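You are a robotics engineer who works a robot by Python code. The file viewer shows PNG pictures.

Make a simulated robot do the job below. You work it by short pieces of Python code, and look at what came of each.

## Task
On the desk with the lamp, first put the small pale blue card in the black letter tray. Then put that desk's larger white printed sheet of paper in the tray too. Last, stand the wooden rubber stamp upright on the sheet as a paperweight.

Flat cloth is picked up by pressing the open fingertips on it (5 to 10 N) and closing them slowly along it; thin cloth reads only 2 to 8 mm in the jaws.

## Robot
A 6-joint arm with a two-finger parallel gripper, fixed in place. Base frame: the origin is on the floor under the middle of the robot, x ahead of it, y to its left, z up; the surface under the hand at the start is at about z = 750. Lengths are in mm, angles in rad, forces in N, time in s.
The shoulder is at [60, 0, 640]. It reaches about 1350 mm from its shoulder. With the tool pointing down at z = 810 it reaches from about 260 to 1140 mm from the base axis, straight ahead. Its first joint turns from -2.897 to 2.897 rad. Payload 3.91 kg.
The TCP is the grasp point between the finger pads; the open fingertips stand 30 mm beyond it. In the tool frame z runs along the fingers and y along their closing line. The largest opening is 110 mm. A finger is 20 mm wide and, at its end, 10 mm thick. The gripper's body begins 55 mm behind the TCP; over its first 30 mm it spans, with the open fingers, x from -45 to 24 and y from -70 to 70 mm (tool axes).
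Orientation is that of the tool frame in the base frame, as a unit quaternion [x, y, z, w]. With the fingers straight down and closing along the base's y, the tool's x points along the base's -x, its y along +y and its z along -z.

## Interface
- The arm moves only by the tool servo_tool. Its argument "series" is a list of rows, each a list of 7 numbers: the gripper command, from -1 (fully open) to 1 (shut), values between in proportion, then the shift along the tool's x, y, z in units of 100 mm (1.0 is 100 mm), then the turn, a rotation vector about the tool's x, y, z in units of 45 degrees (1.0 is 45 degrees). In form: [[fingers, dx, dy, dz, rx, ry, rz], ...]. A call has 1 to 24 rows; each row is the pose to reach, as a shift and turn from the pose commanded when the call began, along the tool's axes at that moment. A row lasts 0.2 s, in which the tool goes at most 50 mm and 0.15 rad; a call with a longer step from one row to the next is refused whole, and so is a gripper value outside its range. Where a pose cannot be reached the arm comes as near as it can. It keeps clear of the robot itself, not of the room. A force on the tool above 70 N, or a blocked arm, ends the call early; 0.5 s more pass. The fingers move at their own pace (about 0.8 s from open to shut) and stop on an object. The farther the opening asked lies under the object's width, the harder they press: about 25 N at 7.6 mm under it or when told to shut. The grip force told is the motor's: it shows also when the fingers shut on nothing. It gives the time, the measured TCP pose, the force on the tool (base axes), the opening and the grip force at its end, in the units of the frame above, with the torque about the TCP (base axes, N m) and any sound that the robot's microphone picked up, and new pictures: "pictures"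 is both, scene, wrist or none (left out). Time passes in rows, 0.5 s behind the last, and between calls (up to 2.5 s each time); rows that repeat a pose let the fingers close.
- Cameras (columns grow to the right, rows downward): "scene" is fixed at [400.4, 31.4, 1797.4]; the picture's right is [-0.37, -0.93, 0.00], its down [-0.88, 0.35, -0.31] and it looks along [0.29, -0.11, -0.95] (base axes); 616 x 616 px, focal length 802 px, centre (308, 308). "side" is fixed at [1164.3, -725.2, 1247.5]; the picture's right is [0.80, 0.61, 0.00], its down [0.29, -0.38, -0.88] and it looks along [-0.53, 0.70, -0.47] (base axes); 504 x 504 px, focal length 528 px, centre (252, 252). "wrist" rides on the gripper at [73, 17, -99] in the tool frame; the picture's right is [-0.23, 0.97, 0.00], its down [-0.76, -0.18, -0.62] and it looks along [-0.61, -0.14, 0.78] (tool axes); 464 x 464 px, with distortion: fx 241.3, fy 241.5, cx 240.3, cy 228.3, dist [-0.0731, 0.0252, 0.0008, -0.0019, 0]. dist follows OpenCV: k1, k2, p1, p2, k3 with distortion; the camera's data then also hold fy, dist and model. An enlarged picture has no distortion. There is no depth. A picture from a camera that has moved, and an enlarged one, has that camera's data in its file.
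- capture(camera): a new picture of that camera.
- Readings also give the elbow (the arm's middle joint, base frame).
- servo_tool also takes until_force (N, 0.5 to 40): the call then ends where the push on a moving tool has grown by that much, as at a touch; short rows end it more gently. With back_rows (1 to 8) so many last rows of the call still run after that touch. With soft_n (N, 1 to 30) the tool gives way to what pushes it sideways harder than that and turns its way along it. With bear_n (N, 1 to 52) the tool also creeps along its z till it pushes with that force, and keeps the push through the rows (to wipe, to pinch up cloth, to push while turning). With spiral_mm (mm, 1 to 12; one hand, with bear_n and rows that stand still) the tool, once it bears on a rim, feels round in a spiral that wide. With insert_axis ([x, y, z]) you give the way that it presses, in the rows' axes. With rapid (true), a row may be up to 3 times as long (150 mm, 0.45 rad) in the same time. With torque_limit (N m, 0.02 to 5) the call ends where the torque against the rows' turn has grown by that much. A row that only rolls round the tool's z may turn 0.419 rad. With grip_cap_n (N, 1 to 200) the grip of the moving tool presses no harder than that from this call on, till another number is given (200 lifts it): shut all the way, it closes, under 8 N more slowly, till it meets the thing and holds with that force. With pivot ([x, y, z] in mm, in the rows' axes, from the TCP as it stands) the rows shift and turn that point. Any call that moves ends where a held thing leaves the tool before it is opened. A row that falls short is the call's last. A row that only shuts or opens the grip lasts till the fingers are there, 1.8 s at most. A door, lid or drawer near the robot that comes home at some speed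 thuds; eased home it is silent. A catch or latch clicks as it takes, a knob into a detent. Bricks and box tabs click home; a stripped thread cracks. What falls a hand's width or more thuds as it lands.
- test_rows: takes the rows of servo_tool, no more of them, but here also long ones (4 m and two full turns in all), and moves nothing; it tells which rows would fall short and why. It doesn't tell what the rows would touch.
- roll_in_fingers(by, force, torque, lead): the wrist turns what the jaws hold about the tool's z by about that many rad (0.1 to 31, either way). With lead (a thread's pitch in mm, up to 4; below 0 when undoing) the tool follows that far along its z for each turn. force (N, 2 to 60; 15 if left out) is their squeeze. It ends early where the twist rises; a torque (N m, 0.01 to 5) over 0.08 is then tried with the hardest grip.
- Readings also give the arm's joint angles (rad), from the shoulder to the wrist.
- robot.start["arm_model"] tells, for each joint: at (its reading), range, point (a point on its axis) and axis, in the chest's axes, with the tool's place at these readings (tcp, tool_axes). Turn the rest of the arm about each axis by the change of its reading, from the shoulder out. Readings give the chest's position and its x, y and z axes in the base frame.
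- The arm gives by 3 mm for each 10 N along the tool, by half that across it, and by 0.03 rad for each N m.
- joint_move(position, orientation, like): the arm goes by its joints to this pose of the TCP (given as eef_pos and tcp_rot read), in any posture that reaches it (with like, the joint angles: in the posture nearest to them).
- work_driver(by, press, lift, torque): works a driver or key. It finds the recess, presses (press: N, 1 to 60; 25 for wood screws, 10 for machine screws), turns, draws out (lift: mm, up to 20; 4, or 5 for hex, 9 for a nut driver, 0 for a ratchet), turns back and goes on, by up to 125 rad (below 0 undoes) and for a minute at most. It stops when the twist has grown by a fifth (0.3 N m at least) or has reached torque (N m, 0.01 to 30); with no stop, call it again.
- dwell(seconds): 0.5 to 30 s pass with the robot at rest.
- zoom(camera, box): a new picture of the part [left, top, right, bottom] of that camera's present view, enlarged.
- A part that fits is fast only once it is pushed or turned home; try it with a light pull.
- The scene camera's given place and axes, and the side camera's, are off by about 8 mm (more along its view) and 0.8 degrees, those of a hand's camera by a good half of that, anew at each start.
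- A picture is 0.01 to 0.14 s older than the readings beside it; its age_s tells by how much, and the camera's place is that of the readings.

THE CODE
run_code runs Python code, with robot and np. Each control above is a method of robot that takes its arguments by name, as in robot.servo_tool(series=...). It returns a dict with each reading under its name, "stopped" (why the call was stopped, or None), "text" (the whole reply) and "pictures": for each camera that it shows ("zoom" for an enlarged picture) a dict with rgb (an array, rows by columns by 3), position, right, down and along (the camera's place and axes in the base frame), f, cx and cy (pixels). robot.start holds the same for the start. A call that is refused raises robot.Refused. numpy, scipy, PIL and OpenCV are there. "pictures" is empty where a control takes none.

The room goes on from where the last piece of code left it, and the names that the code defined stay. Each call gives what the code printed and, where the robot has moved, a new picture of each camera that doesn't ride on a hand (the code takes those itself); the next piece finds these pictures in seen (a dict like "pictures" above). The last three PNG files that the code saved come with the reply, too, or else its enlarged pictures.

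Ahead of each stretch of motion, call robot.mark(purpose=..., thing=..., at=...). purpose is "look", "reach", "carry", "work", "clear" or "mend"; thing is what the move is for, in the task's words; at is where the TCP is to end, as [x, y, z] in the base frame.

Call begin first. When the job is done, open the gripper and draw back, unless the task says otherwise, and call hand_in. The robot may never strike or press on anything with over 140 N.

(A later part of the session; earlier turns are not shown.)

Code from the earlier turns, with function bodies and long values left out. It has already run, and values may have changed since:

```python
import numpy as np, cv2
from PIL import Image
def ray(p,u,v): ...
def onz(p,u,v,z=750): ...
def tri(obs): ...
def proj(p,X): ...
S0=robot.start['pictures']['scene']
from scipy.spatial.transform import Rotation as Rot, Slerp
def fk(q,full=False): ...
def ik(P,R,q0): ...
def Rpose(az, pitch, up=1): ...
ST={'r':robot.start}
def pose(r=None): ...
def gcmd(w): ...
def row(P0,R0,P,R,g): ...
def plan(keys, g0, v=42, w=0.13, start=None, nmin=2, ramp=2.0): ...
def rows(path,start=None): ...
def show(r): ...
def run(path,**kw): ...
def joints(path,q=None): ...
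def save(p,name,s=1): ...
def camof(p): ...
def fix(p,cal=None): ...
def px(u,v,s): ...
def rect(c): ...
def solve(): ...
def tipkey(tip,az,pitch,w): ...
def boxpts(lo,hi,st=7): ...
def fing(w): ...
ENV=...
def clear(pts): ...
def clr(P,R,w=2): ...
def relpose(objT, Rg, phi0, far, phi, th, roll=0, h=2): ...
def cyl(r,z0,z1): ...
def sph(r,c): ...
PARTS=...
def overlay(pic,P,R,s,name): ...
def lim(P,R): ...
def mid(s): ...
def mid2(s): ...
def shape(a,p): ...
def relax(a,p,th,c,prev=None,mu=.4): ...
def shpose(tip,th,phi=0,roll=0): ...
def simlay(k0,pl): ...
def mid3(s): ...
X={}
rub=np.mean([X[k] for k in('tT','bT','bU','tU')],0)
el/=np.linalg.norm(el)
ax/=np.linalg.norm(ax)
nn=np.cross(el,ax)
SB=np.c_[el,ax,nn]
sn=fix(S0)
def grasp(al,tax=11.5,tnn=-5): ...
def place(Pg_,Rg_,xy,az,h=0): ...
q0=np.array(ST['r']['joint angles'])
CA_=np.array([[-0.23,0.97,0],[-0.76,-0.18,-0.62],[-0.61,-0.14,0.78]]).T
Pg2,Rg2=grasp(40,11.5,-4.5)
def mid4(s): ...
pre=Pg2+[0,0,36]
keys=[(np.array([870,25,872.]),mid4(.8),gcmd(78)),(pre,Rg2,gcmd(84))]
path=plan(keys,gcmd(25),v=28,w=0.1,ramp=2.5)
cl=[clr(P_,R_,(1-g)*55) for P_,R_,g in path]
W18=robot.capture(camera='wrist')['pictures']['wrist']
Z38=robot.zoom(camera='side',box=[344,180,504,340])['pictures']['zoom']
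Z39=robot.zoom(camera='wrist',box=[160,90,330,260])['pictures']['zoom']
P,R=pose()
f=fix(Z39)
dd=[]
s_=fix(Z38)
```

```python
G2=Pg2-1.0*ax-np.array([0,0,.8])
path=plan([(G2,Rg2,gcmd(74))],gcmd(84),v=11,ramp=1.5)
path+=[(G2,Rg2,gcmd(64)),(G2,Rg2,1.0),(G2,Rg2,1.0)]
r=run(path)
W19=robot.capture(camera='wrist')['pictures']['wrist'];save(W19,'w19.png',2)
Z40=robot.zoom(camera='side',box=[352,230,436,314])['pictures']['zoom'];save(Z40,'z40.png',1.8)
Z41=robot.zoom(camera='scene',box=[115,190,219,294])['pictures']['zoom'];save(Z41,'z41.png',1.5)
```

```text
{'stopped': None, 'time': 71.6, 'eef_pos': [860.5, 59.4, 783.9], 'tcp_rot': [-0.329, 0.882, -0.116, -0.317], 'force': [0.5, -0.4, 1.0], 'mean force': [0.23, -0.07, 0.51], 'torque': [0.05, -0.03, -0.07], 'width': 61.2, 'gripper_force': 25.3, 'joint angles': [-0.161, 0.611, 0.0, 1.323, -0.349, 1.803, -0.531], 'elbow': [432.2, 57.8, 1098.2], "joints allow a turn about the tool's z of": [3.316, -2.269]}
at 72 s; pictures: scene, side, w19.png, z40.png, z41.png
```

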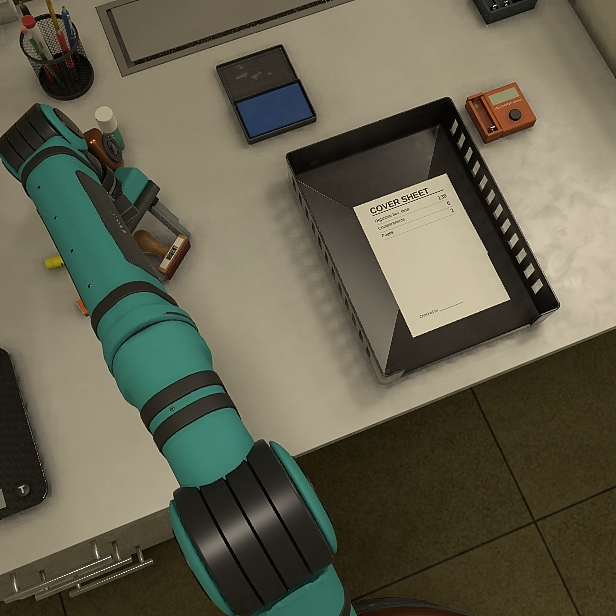

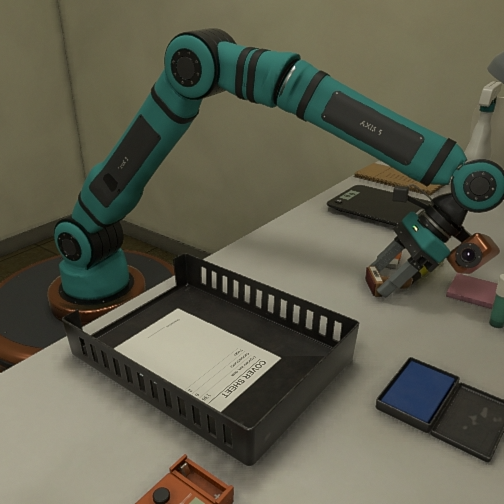

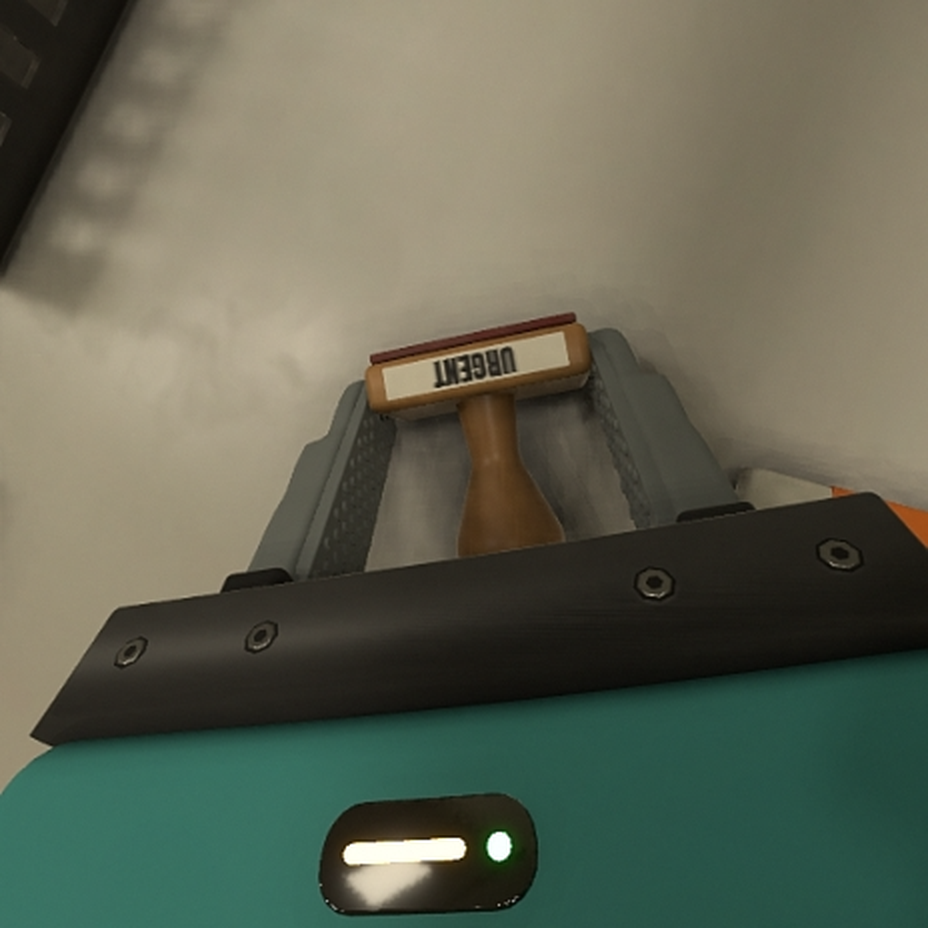

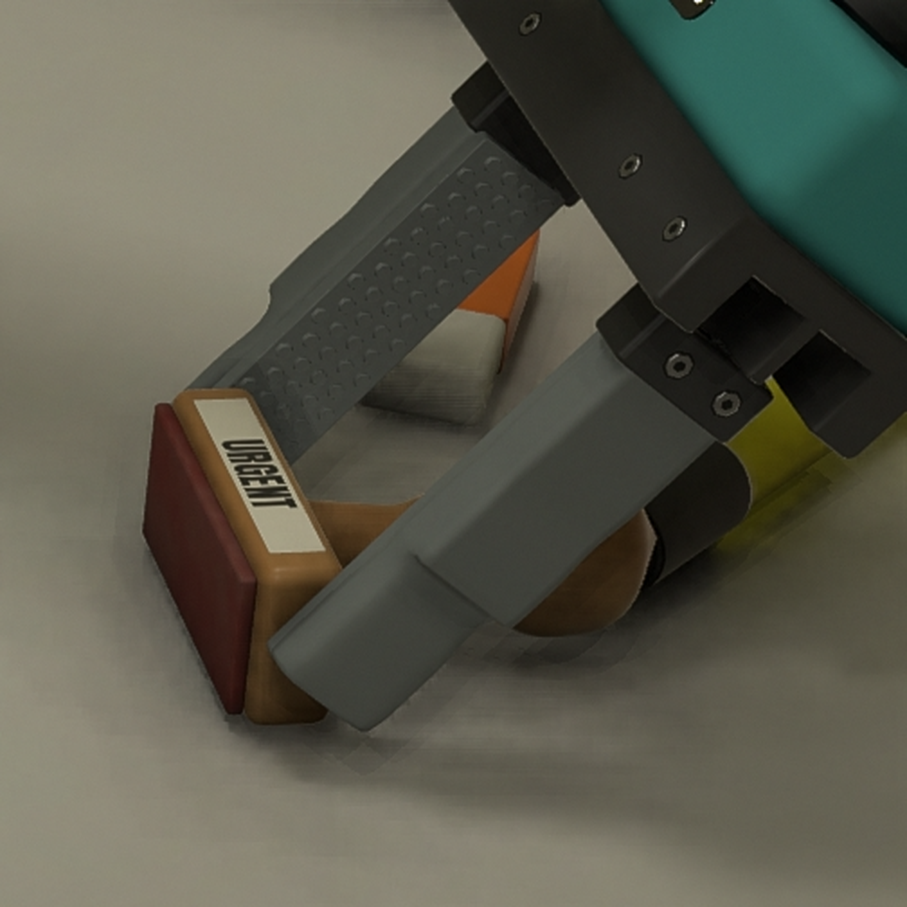

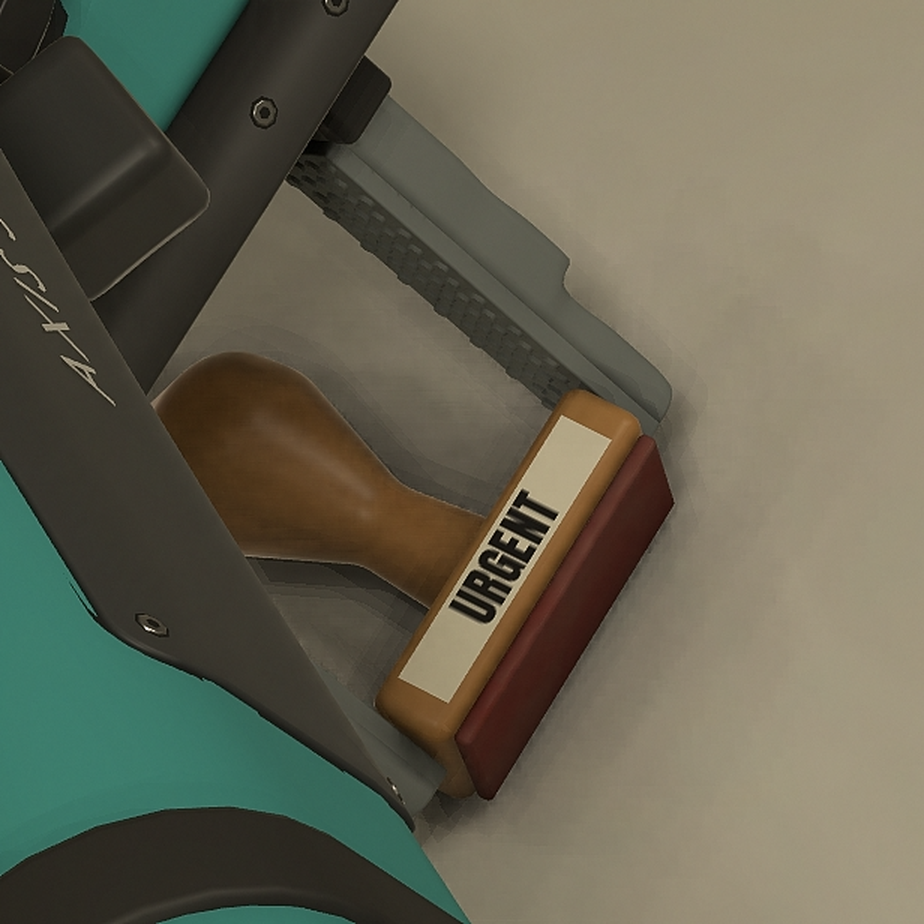

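```python
r8=ST['r'];Pq,Rq=pose()
stS=np.vstack([boxpts([-31,0,-14.5],[31,17,14.5],5),sph(16,np.array([0,60,0.]))[:200]])
stT=(rub+stS@SB.T-Pq)@Rq
def stp(pos,turn,yaw):
    Q=Rot.from_euler('z',yaw,degrees=True).as_matrix()@Rot.from_rotvec(el*np.radians(turn)).as_matrix()
    return (np.array(pos,float)+Q@(Pq-rub),Q@Rq,1)
Pp,Rp=place(Pq,Rq,(745,-290),0,14)
print((Rp@Rq.T@ax),(stp([0,0,0],89.5,-41.3)[1]@Rq.T@ax))
keys=[stp(rub+[-3,-3,26],2,0),stp([815,-15,835],30,-12),stp([775,-140,862],70,-32),stp([750,-262,842],88,-41),(Pp+[0,0,25],Rp,1),(Pp,Rp,1)]
path=plan(keys,1,v=26,w=0.115,ramp=2.5)
print(len(path),robot.test_rows(series=rows(path[:24]))['text'])
for (P_,R_,g),q in zip(path,joints(path)): print(P_,clr(P_,R_,61),clear(P_+stT@R_.T),q)
```

```text
[-0. -0.  1.] [-0.  0.  1.]
24 every row is in reach
[860.    59.09 788.88] ((15.5, 'pink'), (8.7, 'desk')) (-5.4, 'marker') [-0.16  0.62  0.    1.31 -0.35  1.81 -0.53]
[858.27  57.41 803.72] ((32.6, 'pink'), (23.3, 'desk')) (2.6, 'marker') [-0.16  0.6   0.    1.31 -0.34  1.81 -0.54]
[852.61  49.02 826.15] ((44.7, 'glue'), (45.0, 'desk')) (28.7, 'marker') [-0.14  0.56  0.    1.32 -0.3   1.77 -0.54]
[846.86  36.97 840.05] ((57.4, 'glue'), (58.2, 'desk')) (49.6, 'marker') [-0.11  0.51  0.    1.35 -0.24  1.71 -0.53]
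[841.43  24.51 849.81] ((72.7, 'glue'), (67.4, 'desk')) (58.6, 'desk') [-0.08  0.47  0.    1.38 -0.19  1.63 -0.51]
[835.81  11.39 857.72] ((93.1, 'glue'), (75.2, 'desk')) (64.9, 'desk') [-0.05  0.43  0.    1.42 -0.13  1.55 -0.49]
[829.56  -2.82 864.62] ((118.9, 'glue'), (82.4, 'desk')) (70.7, 'desk') [-0.02  0.38  0.    1.46 -0.08  1.46 -0.48]
[822.23 -18.41 870.97] ((125.2, 'left'), (89.7, 'left')) (76.2, 'desk') [ 0.01  0.34  0.    1.52 -0.04  1.36 -0.48]
[814.35 -34.49 876.8 ] ((121.9, 'left'), (77.0, 'left')) (81.5, 'desk') [ 0.05  0.29  0.    1.57  0.    1.26 -0.47]
[806.06 -51.24 882.1 ] ((120.2, 'left'), (65.0, 'left')) (69.3, 'left') [ 0.08  0.25  0.    1.62  0.05  1.16 -0.47]
[797.44 -68.93 886.83] ((120.3, 'left'), (54.6, 'left')) (55.9, 'left') [ 0.12  0.2   0.    1.68  0.09  1.06 -0.48]
[788.48 -87.94 890.88] ((120.3, 'left'), (47.5, 'left')) (44.4, 'left') [ 0.15  0.16  0.    1.73  0.15  0.96 -0.5 ]
[ 779.15 -108.94  894.03] ((118.9, 'left'), (46.7, 'left')) (38.4, 'left') [ 0.2   0.13  0.    1.79  0.21  0.86 -0.53]
[ 769.82 -132.07  895.74] ((113.0, 'left'), (49.1, 'left')) (40.5, 'left') [ 0.24  0.1   0.    1.84  0.29  0.77 -0.58]
[ 761.51 -155.7   895.34] ((104.6, 'left'), (53.9, 'left')) (41.8, 'left') [ 0.29  0.07  0.    1.88  0.38  0.69 -0.65]
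[ 753.99 -179.49  893.06] ((97.0, 'left'), (47.6, 'left')) (41.4, 'left') [ 0.33  0.06  0.    1.92  0.48  0.61 -0.74]
[ 746.99 -203.26  889.33] ((89.6, 'left'), (45.5, 'left')) (43.7, 'left') [ 0.37  0.05  0.    1.95  0.59  0.55 -0.85]
[ 740.44 -226.87  884.07] ((81.9, 'postL'), (51.7, 'left')) (56.1, 'left') [ 0.41  0.05  0.    1.98  0.72  0.49 -0.98]
[ 734.46 -250.04  876.66] ((74.4, 'postL'), (65.3, 'left')) (73.4, 'left') [ 0.45  0.05  0.    2.01  0.86  0.46 -1.13]
[ 729.83 -270.5   863.51] ((73.3, 'postL'), (79.4, 'left')) (79.7, 'floor') [ 0.49  0.06  0.    2.02  0.99  0.45 -1.27]
[ 727.11 -283.9   842.62] ((57.4, 'right'), (61.3, 'floor')) (59.2, 'floor') [ 0.51  0.09  0.    2.04  1.1   0.44 -1.4 ]
[ 726.17 -288.71  818.31] ((37.9, 'right'), (37.0, 'floor')) (35.1, 'floor') [ 0.52  0.11  0.    2.07  1.2   0.43 -1.51]
[ 726.17 -288.71  803.27] ((29.5, 'lip'), (22.0, 'floor')) (20.0, 'floor') [ 0.52  0.12  0.    2.08  1.26  0.42 -1.58]
[ 726.17 -288.71  798.26] ((24.5, 'lip'), (17.0, 'floor')) (15.0, 'floor') [ 0.52  0.13  0.    2.09  1.28  0.42 -1.6 ]
at 72 s; pictures: scene, side
```

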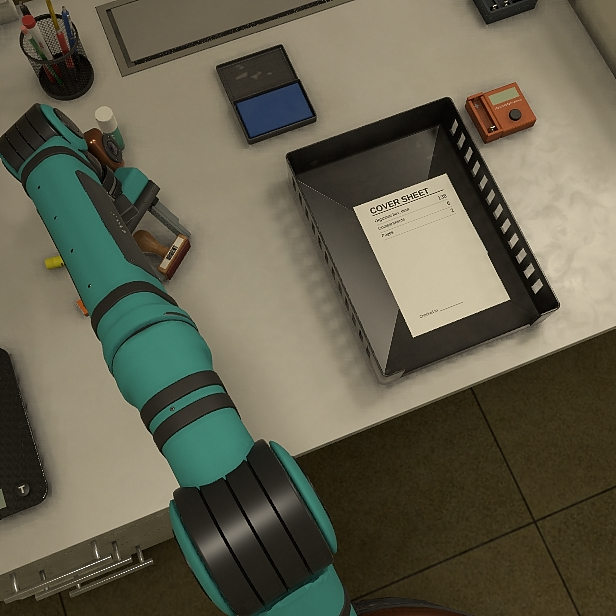

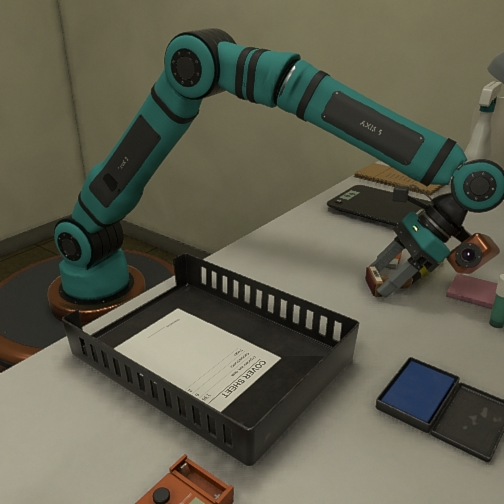

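```python
robot.mark(purpose='carry',thing='wooden rubber stamp',at=[726,-289,784])
r=run(plan([stp(rub+[-4,-4,30],3,0)],1,v=10,ramp=1.5))
W20=robot.capture(camera='wrist')['pictures']['wrist']
Image.fromarray(np.hstack([cv2.resize(w_['rgb'][130:300,150:330],None,fx=3,fy=3,interpolation=cv2.INTER_CUBIC) for w_ in(W19,W20)])).save('cmp.png')
```

```text
{'stopped': None, 'time': 73.2, 'eef_pos': [856.7, 54.5, 816.0], 'tcp_rot': [-0.334, 0.889, -0.107, -0.294], 'force': [-1.1, 0.7, -0.3], 'torque': [0.02, 0.01, 0.0], 'width': 61.2, 'gripper_force': 25.5, 'joint angles': [-0.15, 0.571, 0.0, 1.319, -0.33, 1.794, -0.55], 'elbow': [414.6, 51.6, 1113.2], "joints allow a turn about the tool's z of": [3.316, -2.269]}
at 73 s; pictures: scene, side, cmp.png
```

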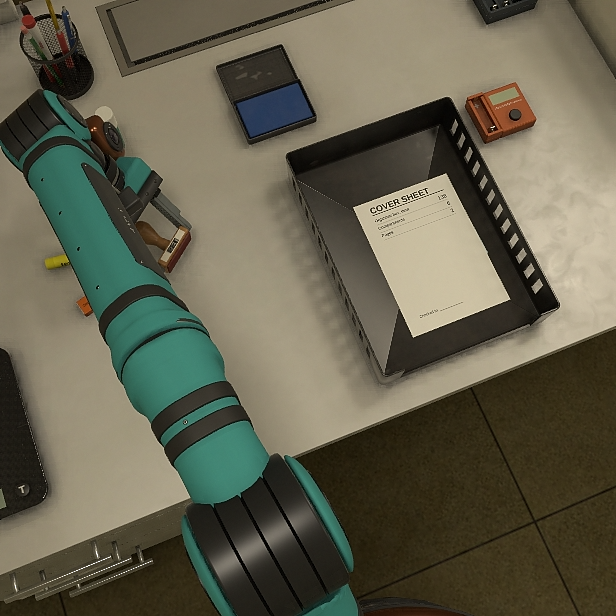

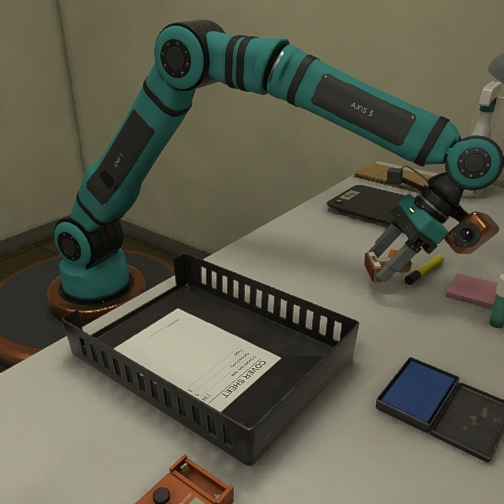

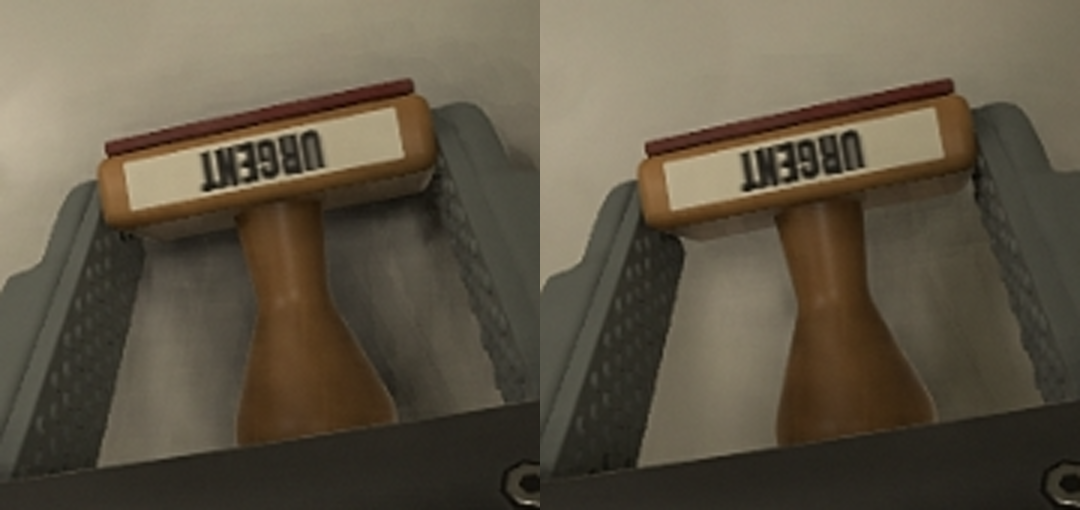

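```python
path=plan(keys[1:],1,v=25,w=0.11,ramp=2.5)
cl=[min(clr(P_,R_,61)[0][0],clr(P_,R_,61)[1][0],clear(P_+stT@R_.T)[0]) for P_,R_,g in path];print(len(path),cl)
assert len(path)<=24 and min(cl)>10
r=run(path)
W21=robot.capture(camera='wrist')['pictures']['wrist'];save(W21,'w21.png',2)
Z42=robot.zoom(camera='side',box=[70,220,260,410])['pictures']['zoom'];save(Z42,'z42.png',1.8)
Image.fromarray(np.hstack([cv2.resize(w_['rgb'][130:300,150:330],None,fx=3,fy=3,interpolation=cv2.INTER_CUBIC) for w_ in(W19,W21)])).save('cmp.png')
```

```text
23 [19.7, 30.9, 48.3, 57.5, 65.6, 72.2, 77.4, 74.3, 62.8, 52.9, 42.9, 38.3, 40.8, 41.9, 41.3, 44.4, 52.5, 66.1, 73.2, 56.7, 34.8, 19.9, 15.0]
{'stopped': None, 'time': 79.2, 'eef_pos': [725.2, -290.6, 798.1], 'tcp_rot': [-0.002, 0.906, 0.004, 0.424], 'force': [0.4, 0.2, -0.2], 'torque': [0.02, -0.01, 0.02], 'width': 61.2, 'gripper_force': 25.5, 'joint angles': [0.522, 0.12, 0.0, 2.093, 1.286, 0.421, -1.616], 'elbow': [161.0, -56.4, 1222.2], "joints allow a turn about the tool's z of": [4.538, -1.396]}
at 79 s; pictures: scene, side, w21.png, z42.png, cmp.png
```

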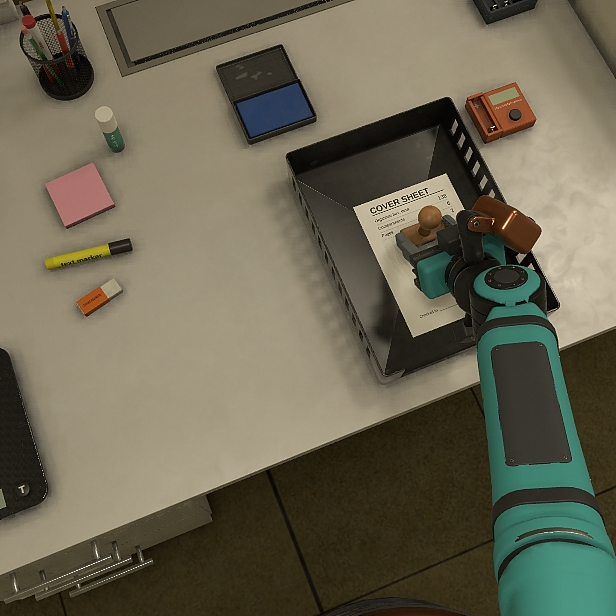

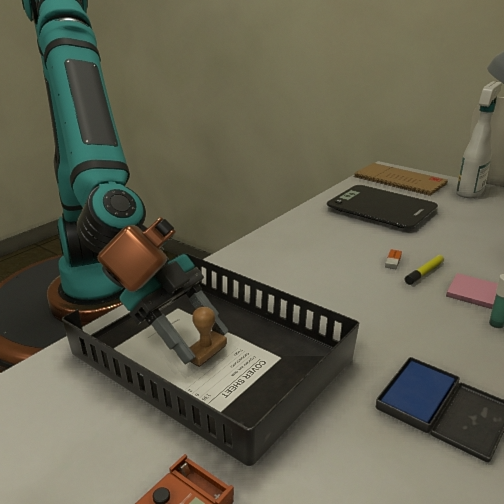

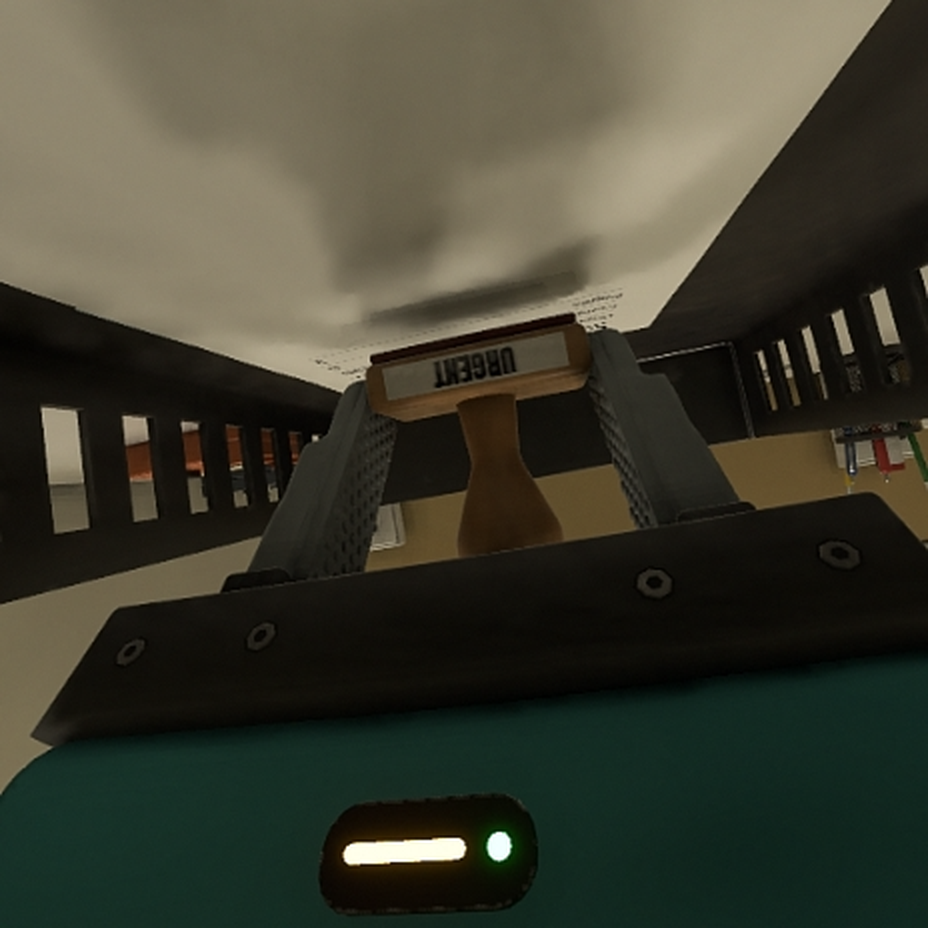

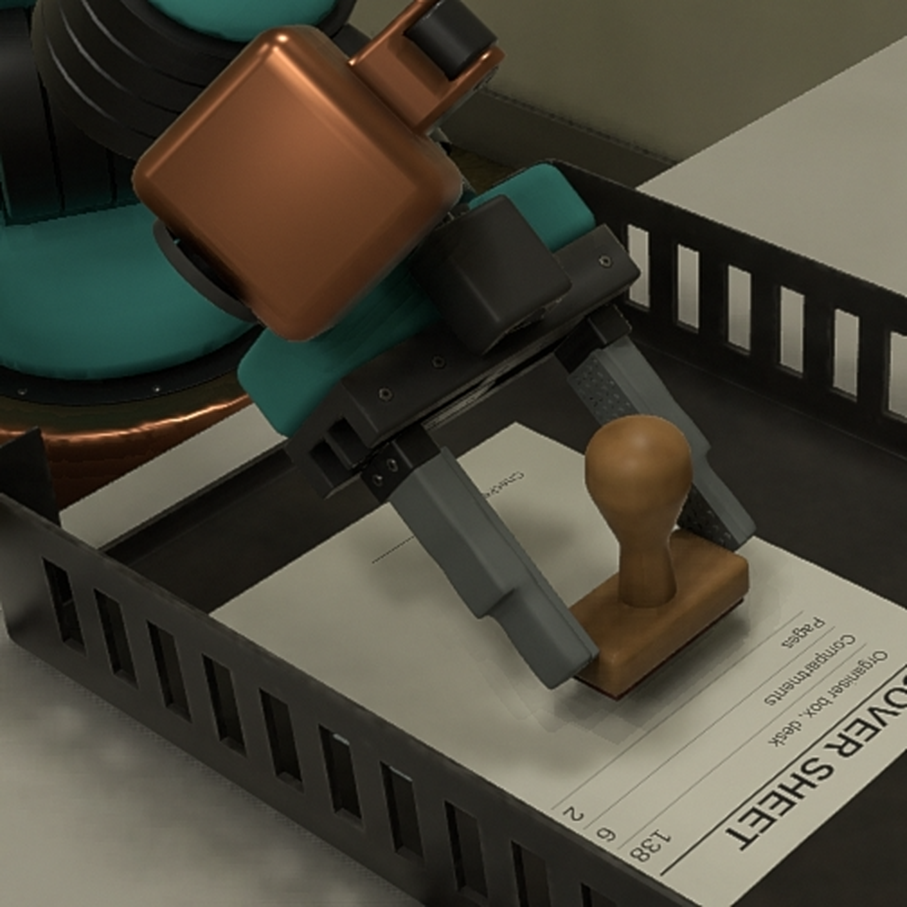

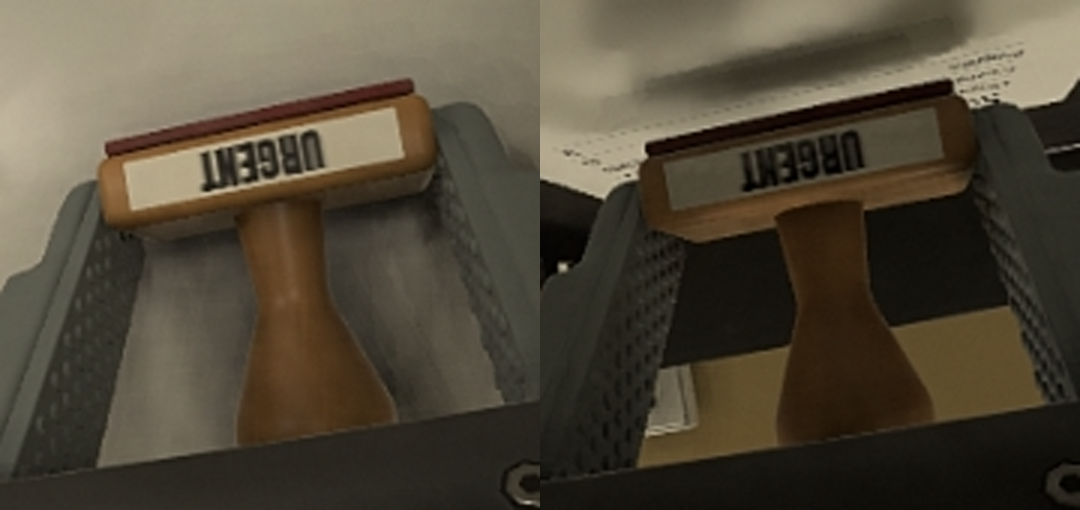

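```python
P,R=pose()
dz=[3,6]+list(np.arange(7.2,19,1.2))
path=[(P-[0,0,d],R,1.0) for d in dz]
r=run(path,until_force=2)
P2,R2=pose();print('stamp base z',(P2+stT@R2.T)[:,2].min(),lim(P2,R2))
W22=robot.capture(camera='wrist')['pictures']['wrist'];save(W22,'w22.png',2)
Z43=robot.zoom(camera='side',box=[158,300,242,384])['pictures']['zoom'];save(Z43,'z43.png',1.8)
```

```text
{'stopped': "stopped in row 11: the force on the tool changed by as much as was asked; the commanded pose now lies on the row's line, as far along as the tool got", 'time': 81.8, 'eef_pos': [724.6, -289.5, 785.4], 'tcp_rot': [-0.002, 0.906, 0.004, 0.424], 'force': [0.6, 0.1, 1.1], 'torque': [0.01, 0.02, 0.02], 'width': 61.2, 'gripper_force': 25.8, 'joint angles': [0.522, 0.131, 0.0, 2.105, 1.337, 0.415, -1.672], 'elbow': [166.8, -64.1, 1220.1], "joints allow a turn about the tool's z of": [4.712, -1.222], 'stopped in row 11': "the force on the tool changed by as much as was asked; the commanded pose now lies on the row's line, as far along as the tool got"}
stamp base z 756.0749463451812 [((11.2, 'lip'), 'cam'), ((31.8, 'right'), 'rail')]
at 82 s; pictures: scene, side, w22.png, z43.png
```

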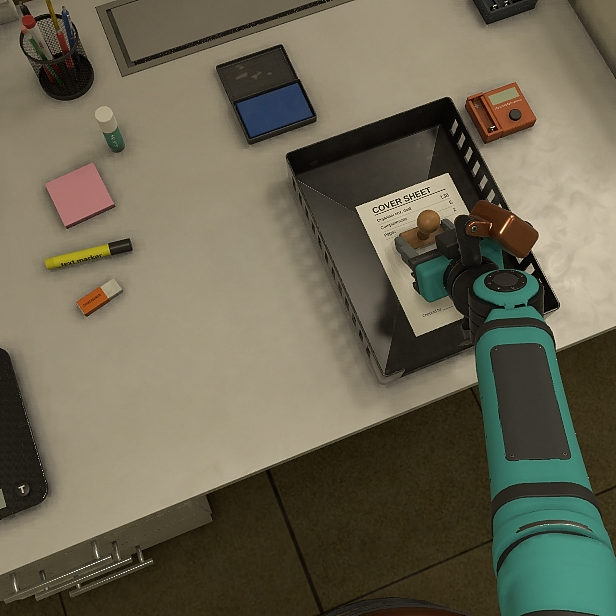

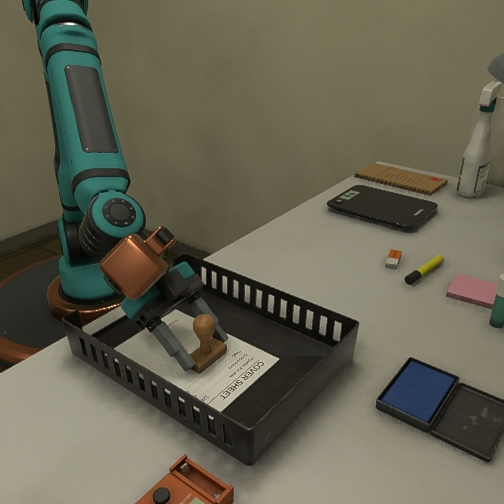

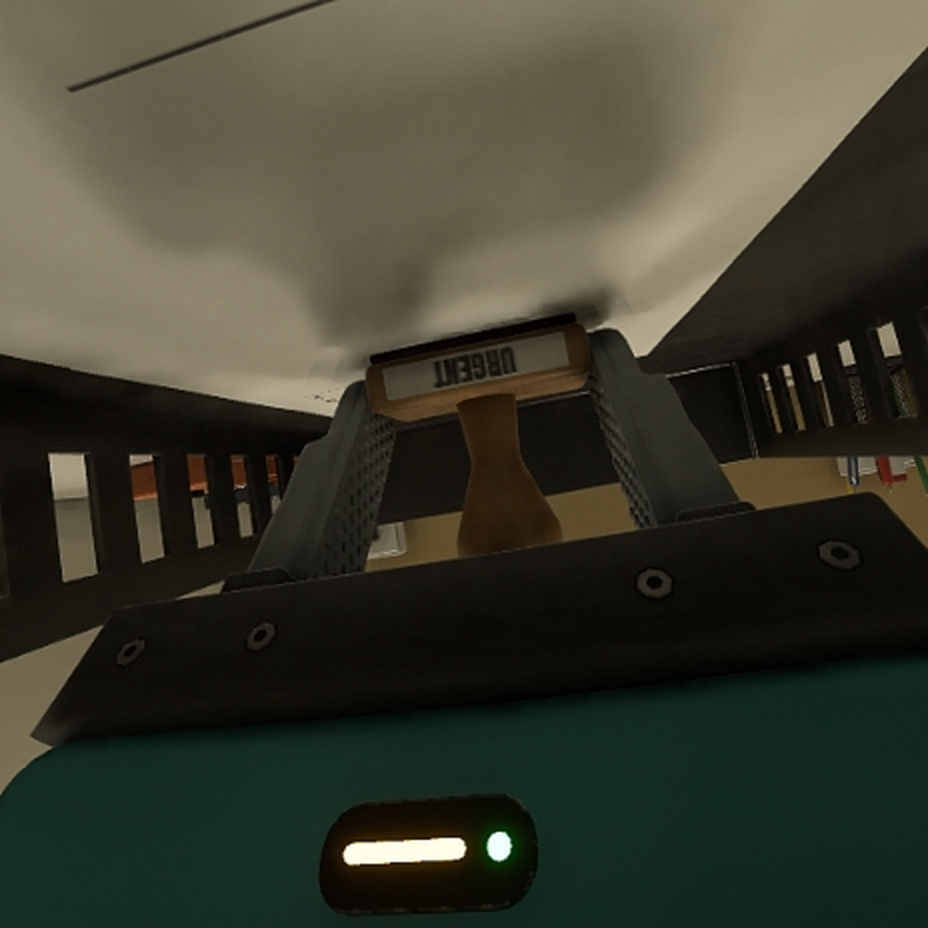

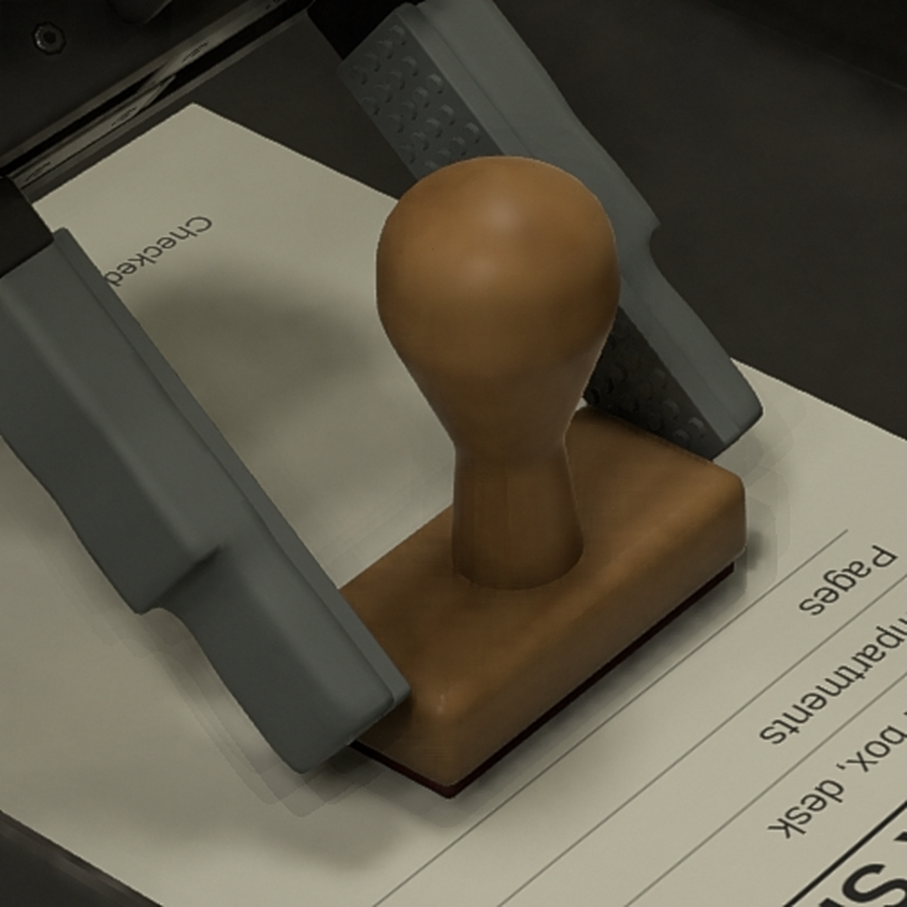

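```python
P,R=pose()
end=P+np.array([-85,0,165.])
p2=[(P,R,gcmd(68)),(P,R,gcmd(84))]+plan([(P+[-16,0,32],R,gcmd(92)),(end,R,-1.0)],gcmd(86),v=30,ramp=2.5)
print([clr(P_,R_,(1-g)*55) for P_,R_,g in p2],robot.test_rows(series=rows(p2))['text'])
robot.mark(purpose='clear',thing='wooden rubber stamp',at=list(map(float,end)))
r=run(p2)
Z44=robot.zoom(camera='side',box=[60,210,370,500])['pictures']['zoom'];save(Z44,'z44.png',1.8)
Z45=robot.zoom(camera='scene',box=[280,90,580,390])['pictures']['zoom'];save(Z45,'z45.png',1.5)
W23=robot.capture(camera='wrist')['pictures']['wrist'];save(W23,'w23.png',2)
```

```text
[((11.2, 'lip'), (4.3, 'floor')), ((11.2, 'lip'), (4.2, 'floor')), ((16.2, 'lip'), (9.2, 'floor')), ((31.0, 'lip'), (24.3, 'floor')), ((44.6, 'right'), (40.7, 'right')), ((64.6, 'right'), (45.9, 'right')), ((87.2, 'right'), (56.6, 'right')), ((110.8, 'right'), (74.6, 'right')), ((132.5, 'postR'), (95.6, 'right')), ((146.6, 'postR'), (109.1, 'right')), ((151.4, 'postR'), (113.6, 'right'))] every row is in reach
{'stopped': None, 'time': 84.9, 'eef_pos': [639.9, -289.3, 950.1], 'tcp_rot': [-0.001, 0.906, 0.006, 0.424], 'force': [0.2, 0.4, 0.6], 'torque': [0.01, 0.03, -0.02], 'width': 110.4, 'gripper_force': 0.1, 'joint angles': [0.606, -0.108, 0.0, 2.042, 0.876, 0.623, -1.189], 'elbow': [45.6, 10.9, 1232.9], "joints allow a turn about the tool's z of": [4.189, -1.745]}
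at 85 s; pictures: scene, side, z44.png, z45.png, w23.png
```

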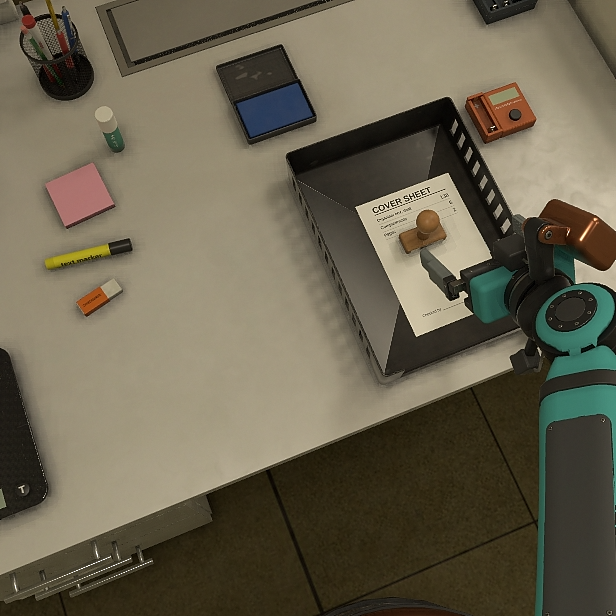

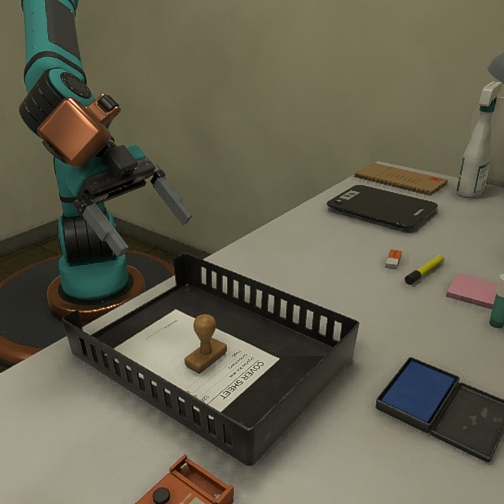

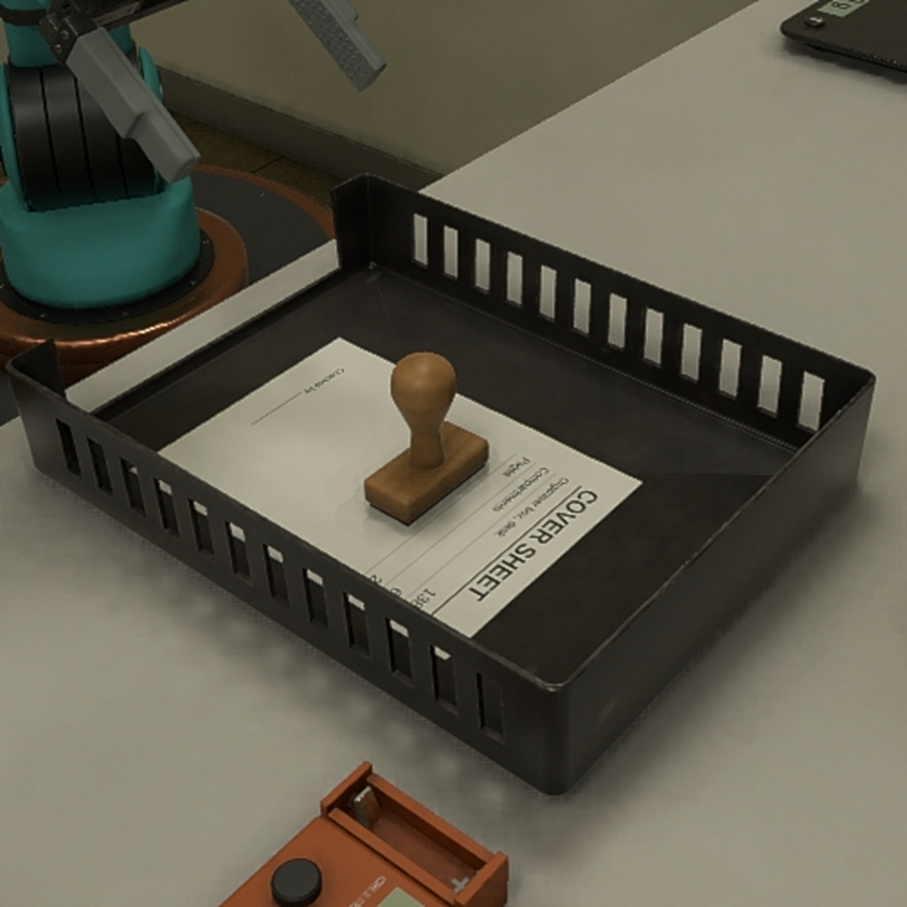

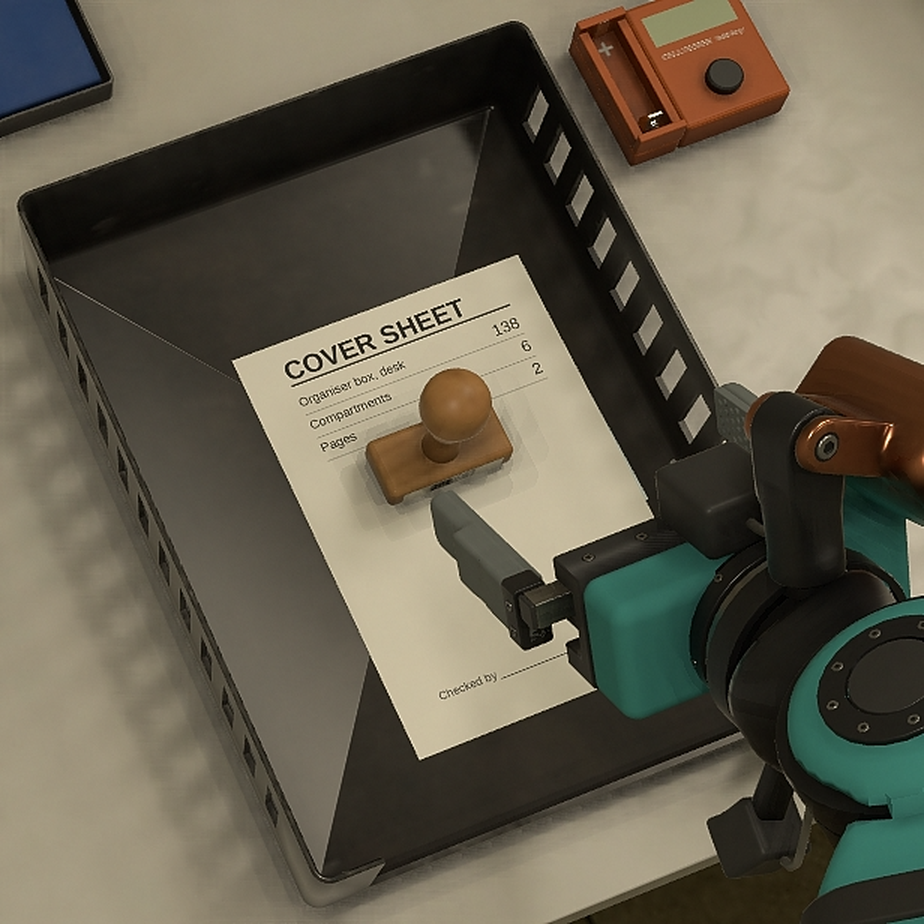

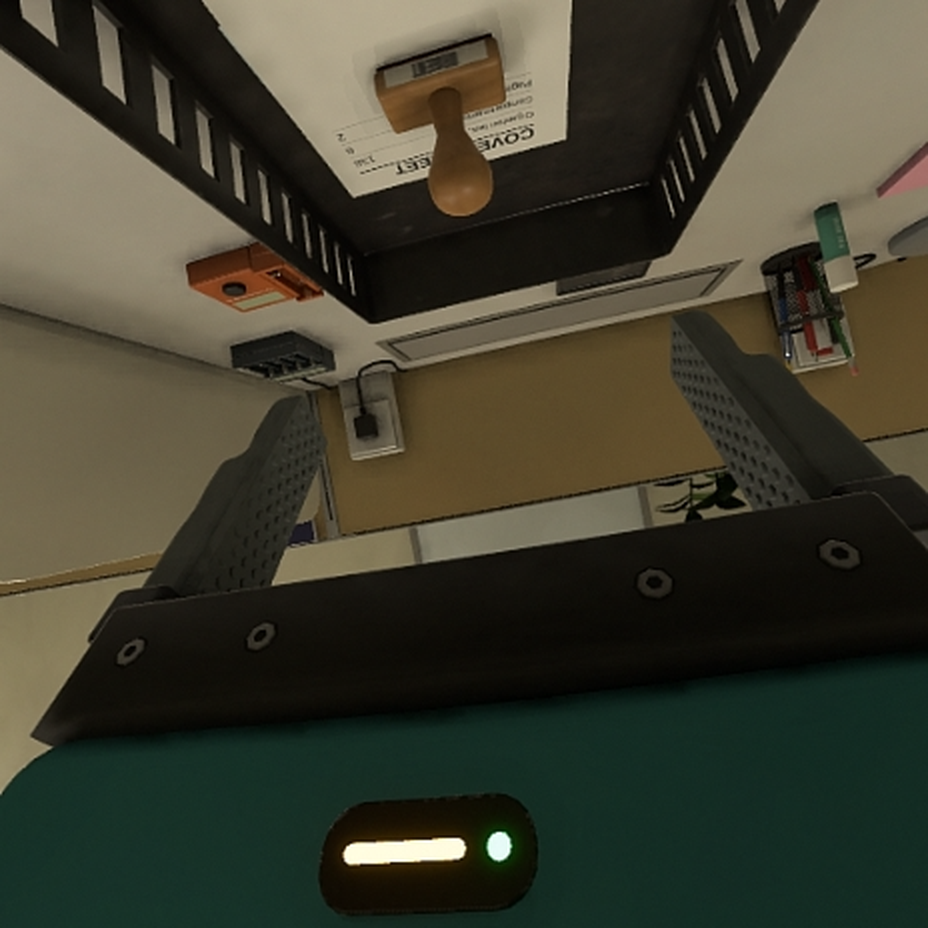

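```python
now=robot.capture(camera='scene')['pictures']['scene']
d=cv2.absdiff(cv2.GaussianBlur(now['rgb'],(3,3),0),cv2.GaussianBlur(S0['rgb'],(3,3),0));Image.fromarray(np.clip(d.astype(int)*3,0,255).astype(np.uint8)).save('diff.png')
sn=fix(now);print('marker moved',np.linalg.norm(onz(sn,134.5,245,760)-onz(sn,131.5,246,760)))
Z46=robot.zoom(camera='wrist',box=[60,0,170,110])['pictures']['zoom'];save(Z46,'z46.png',1.5)
print('knob',tri([(fix(Z45),*px(456,404,1.5)),(fix(Z44),*px(423,382,1.8))]),'foot',tri([(fix(Z45),*px(441,448,1.5)),(fix(Z44),*px(427,459,1.8))]))
```

```text
marker moved 4.350420169229577
knob (array([ 745.43, -287.55,  818.  ]), [1.9, 1.9]) foot (array([ 744.88, -287.31,  771.45]), [1.7, 1.7])
at 85 s; pictures: diff.png, z46.png
```

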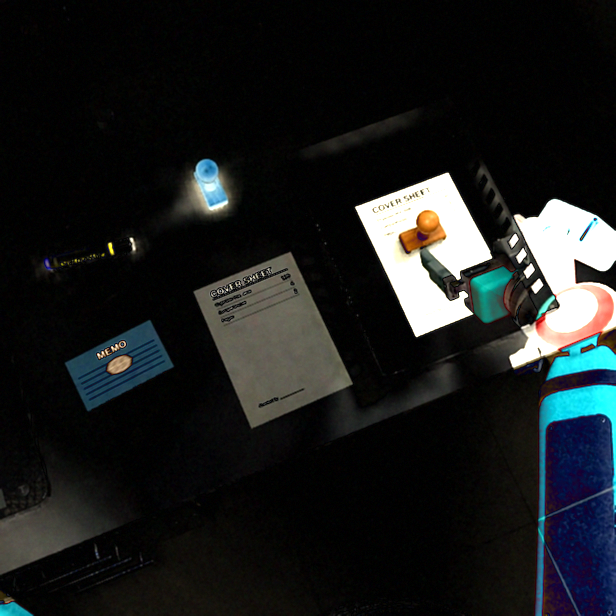

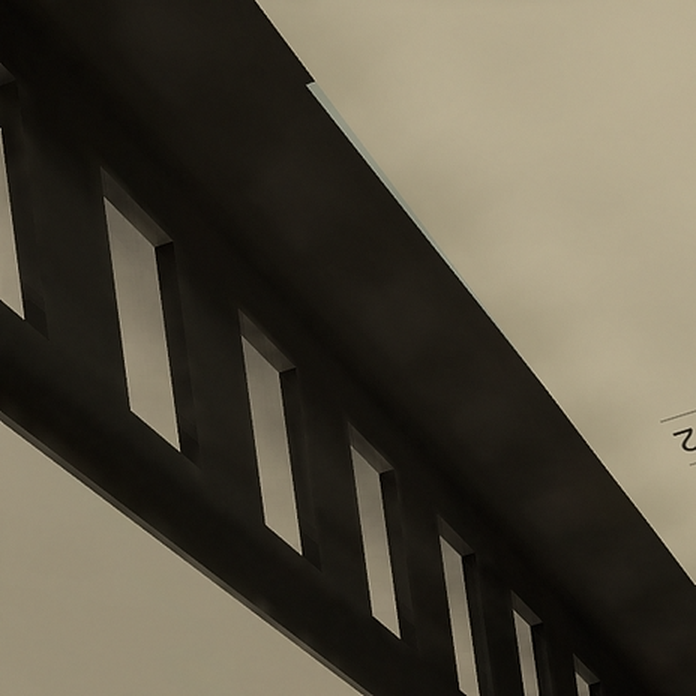

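Request:
hand_in()

```text
Handed in.
```

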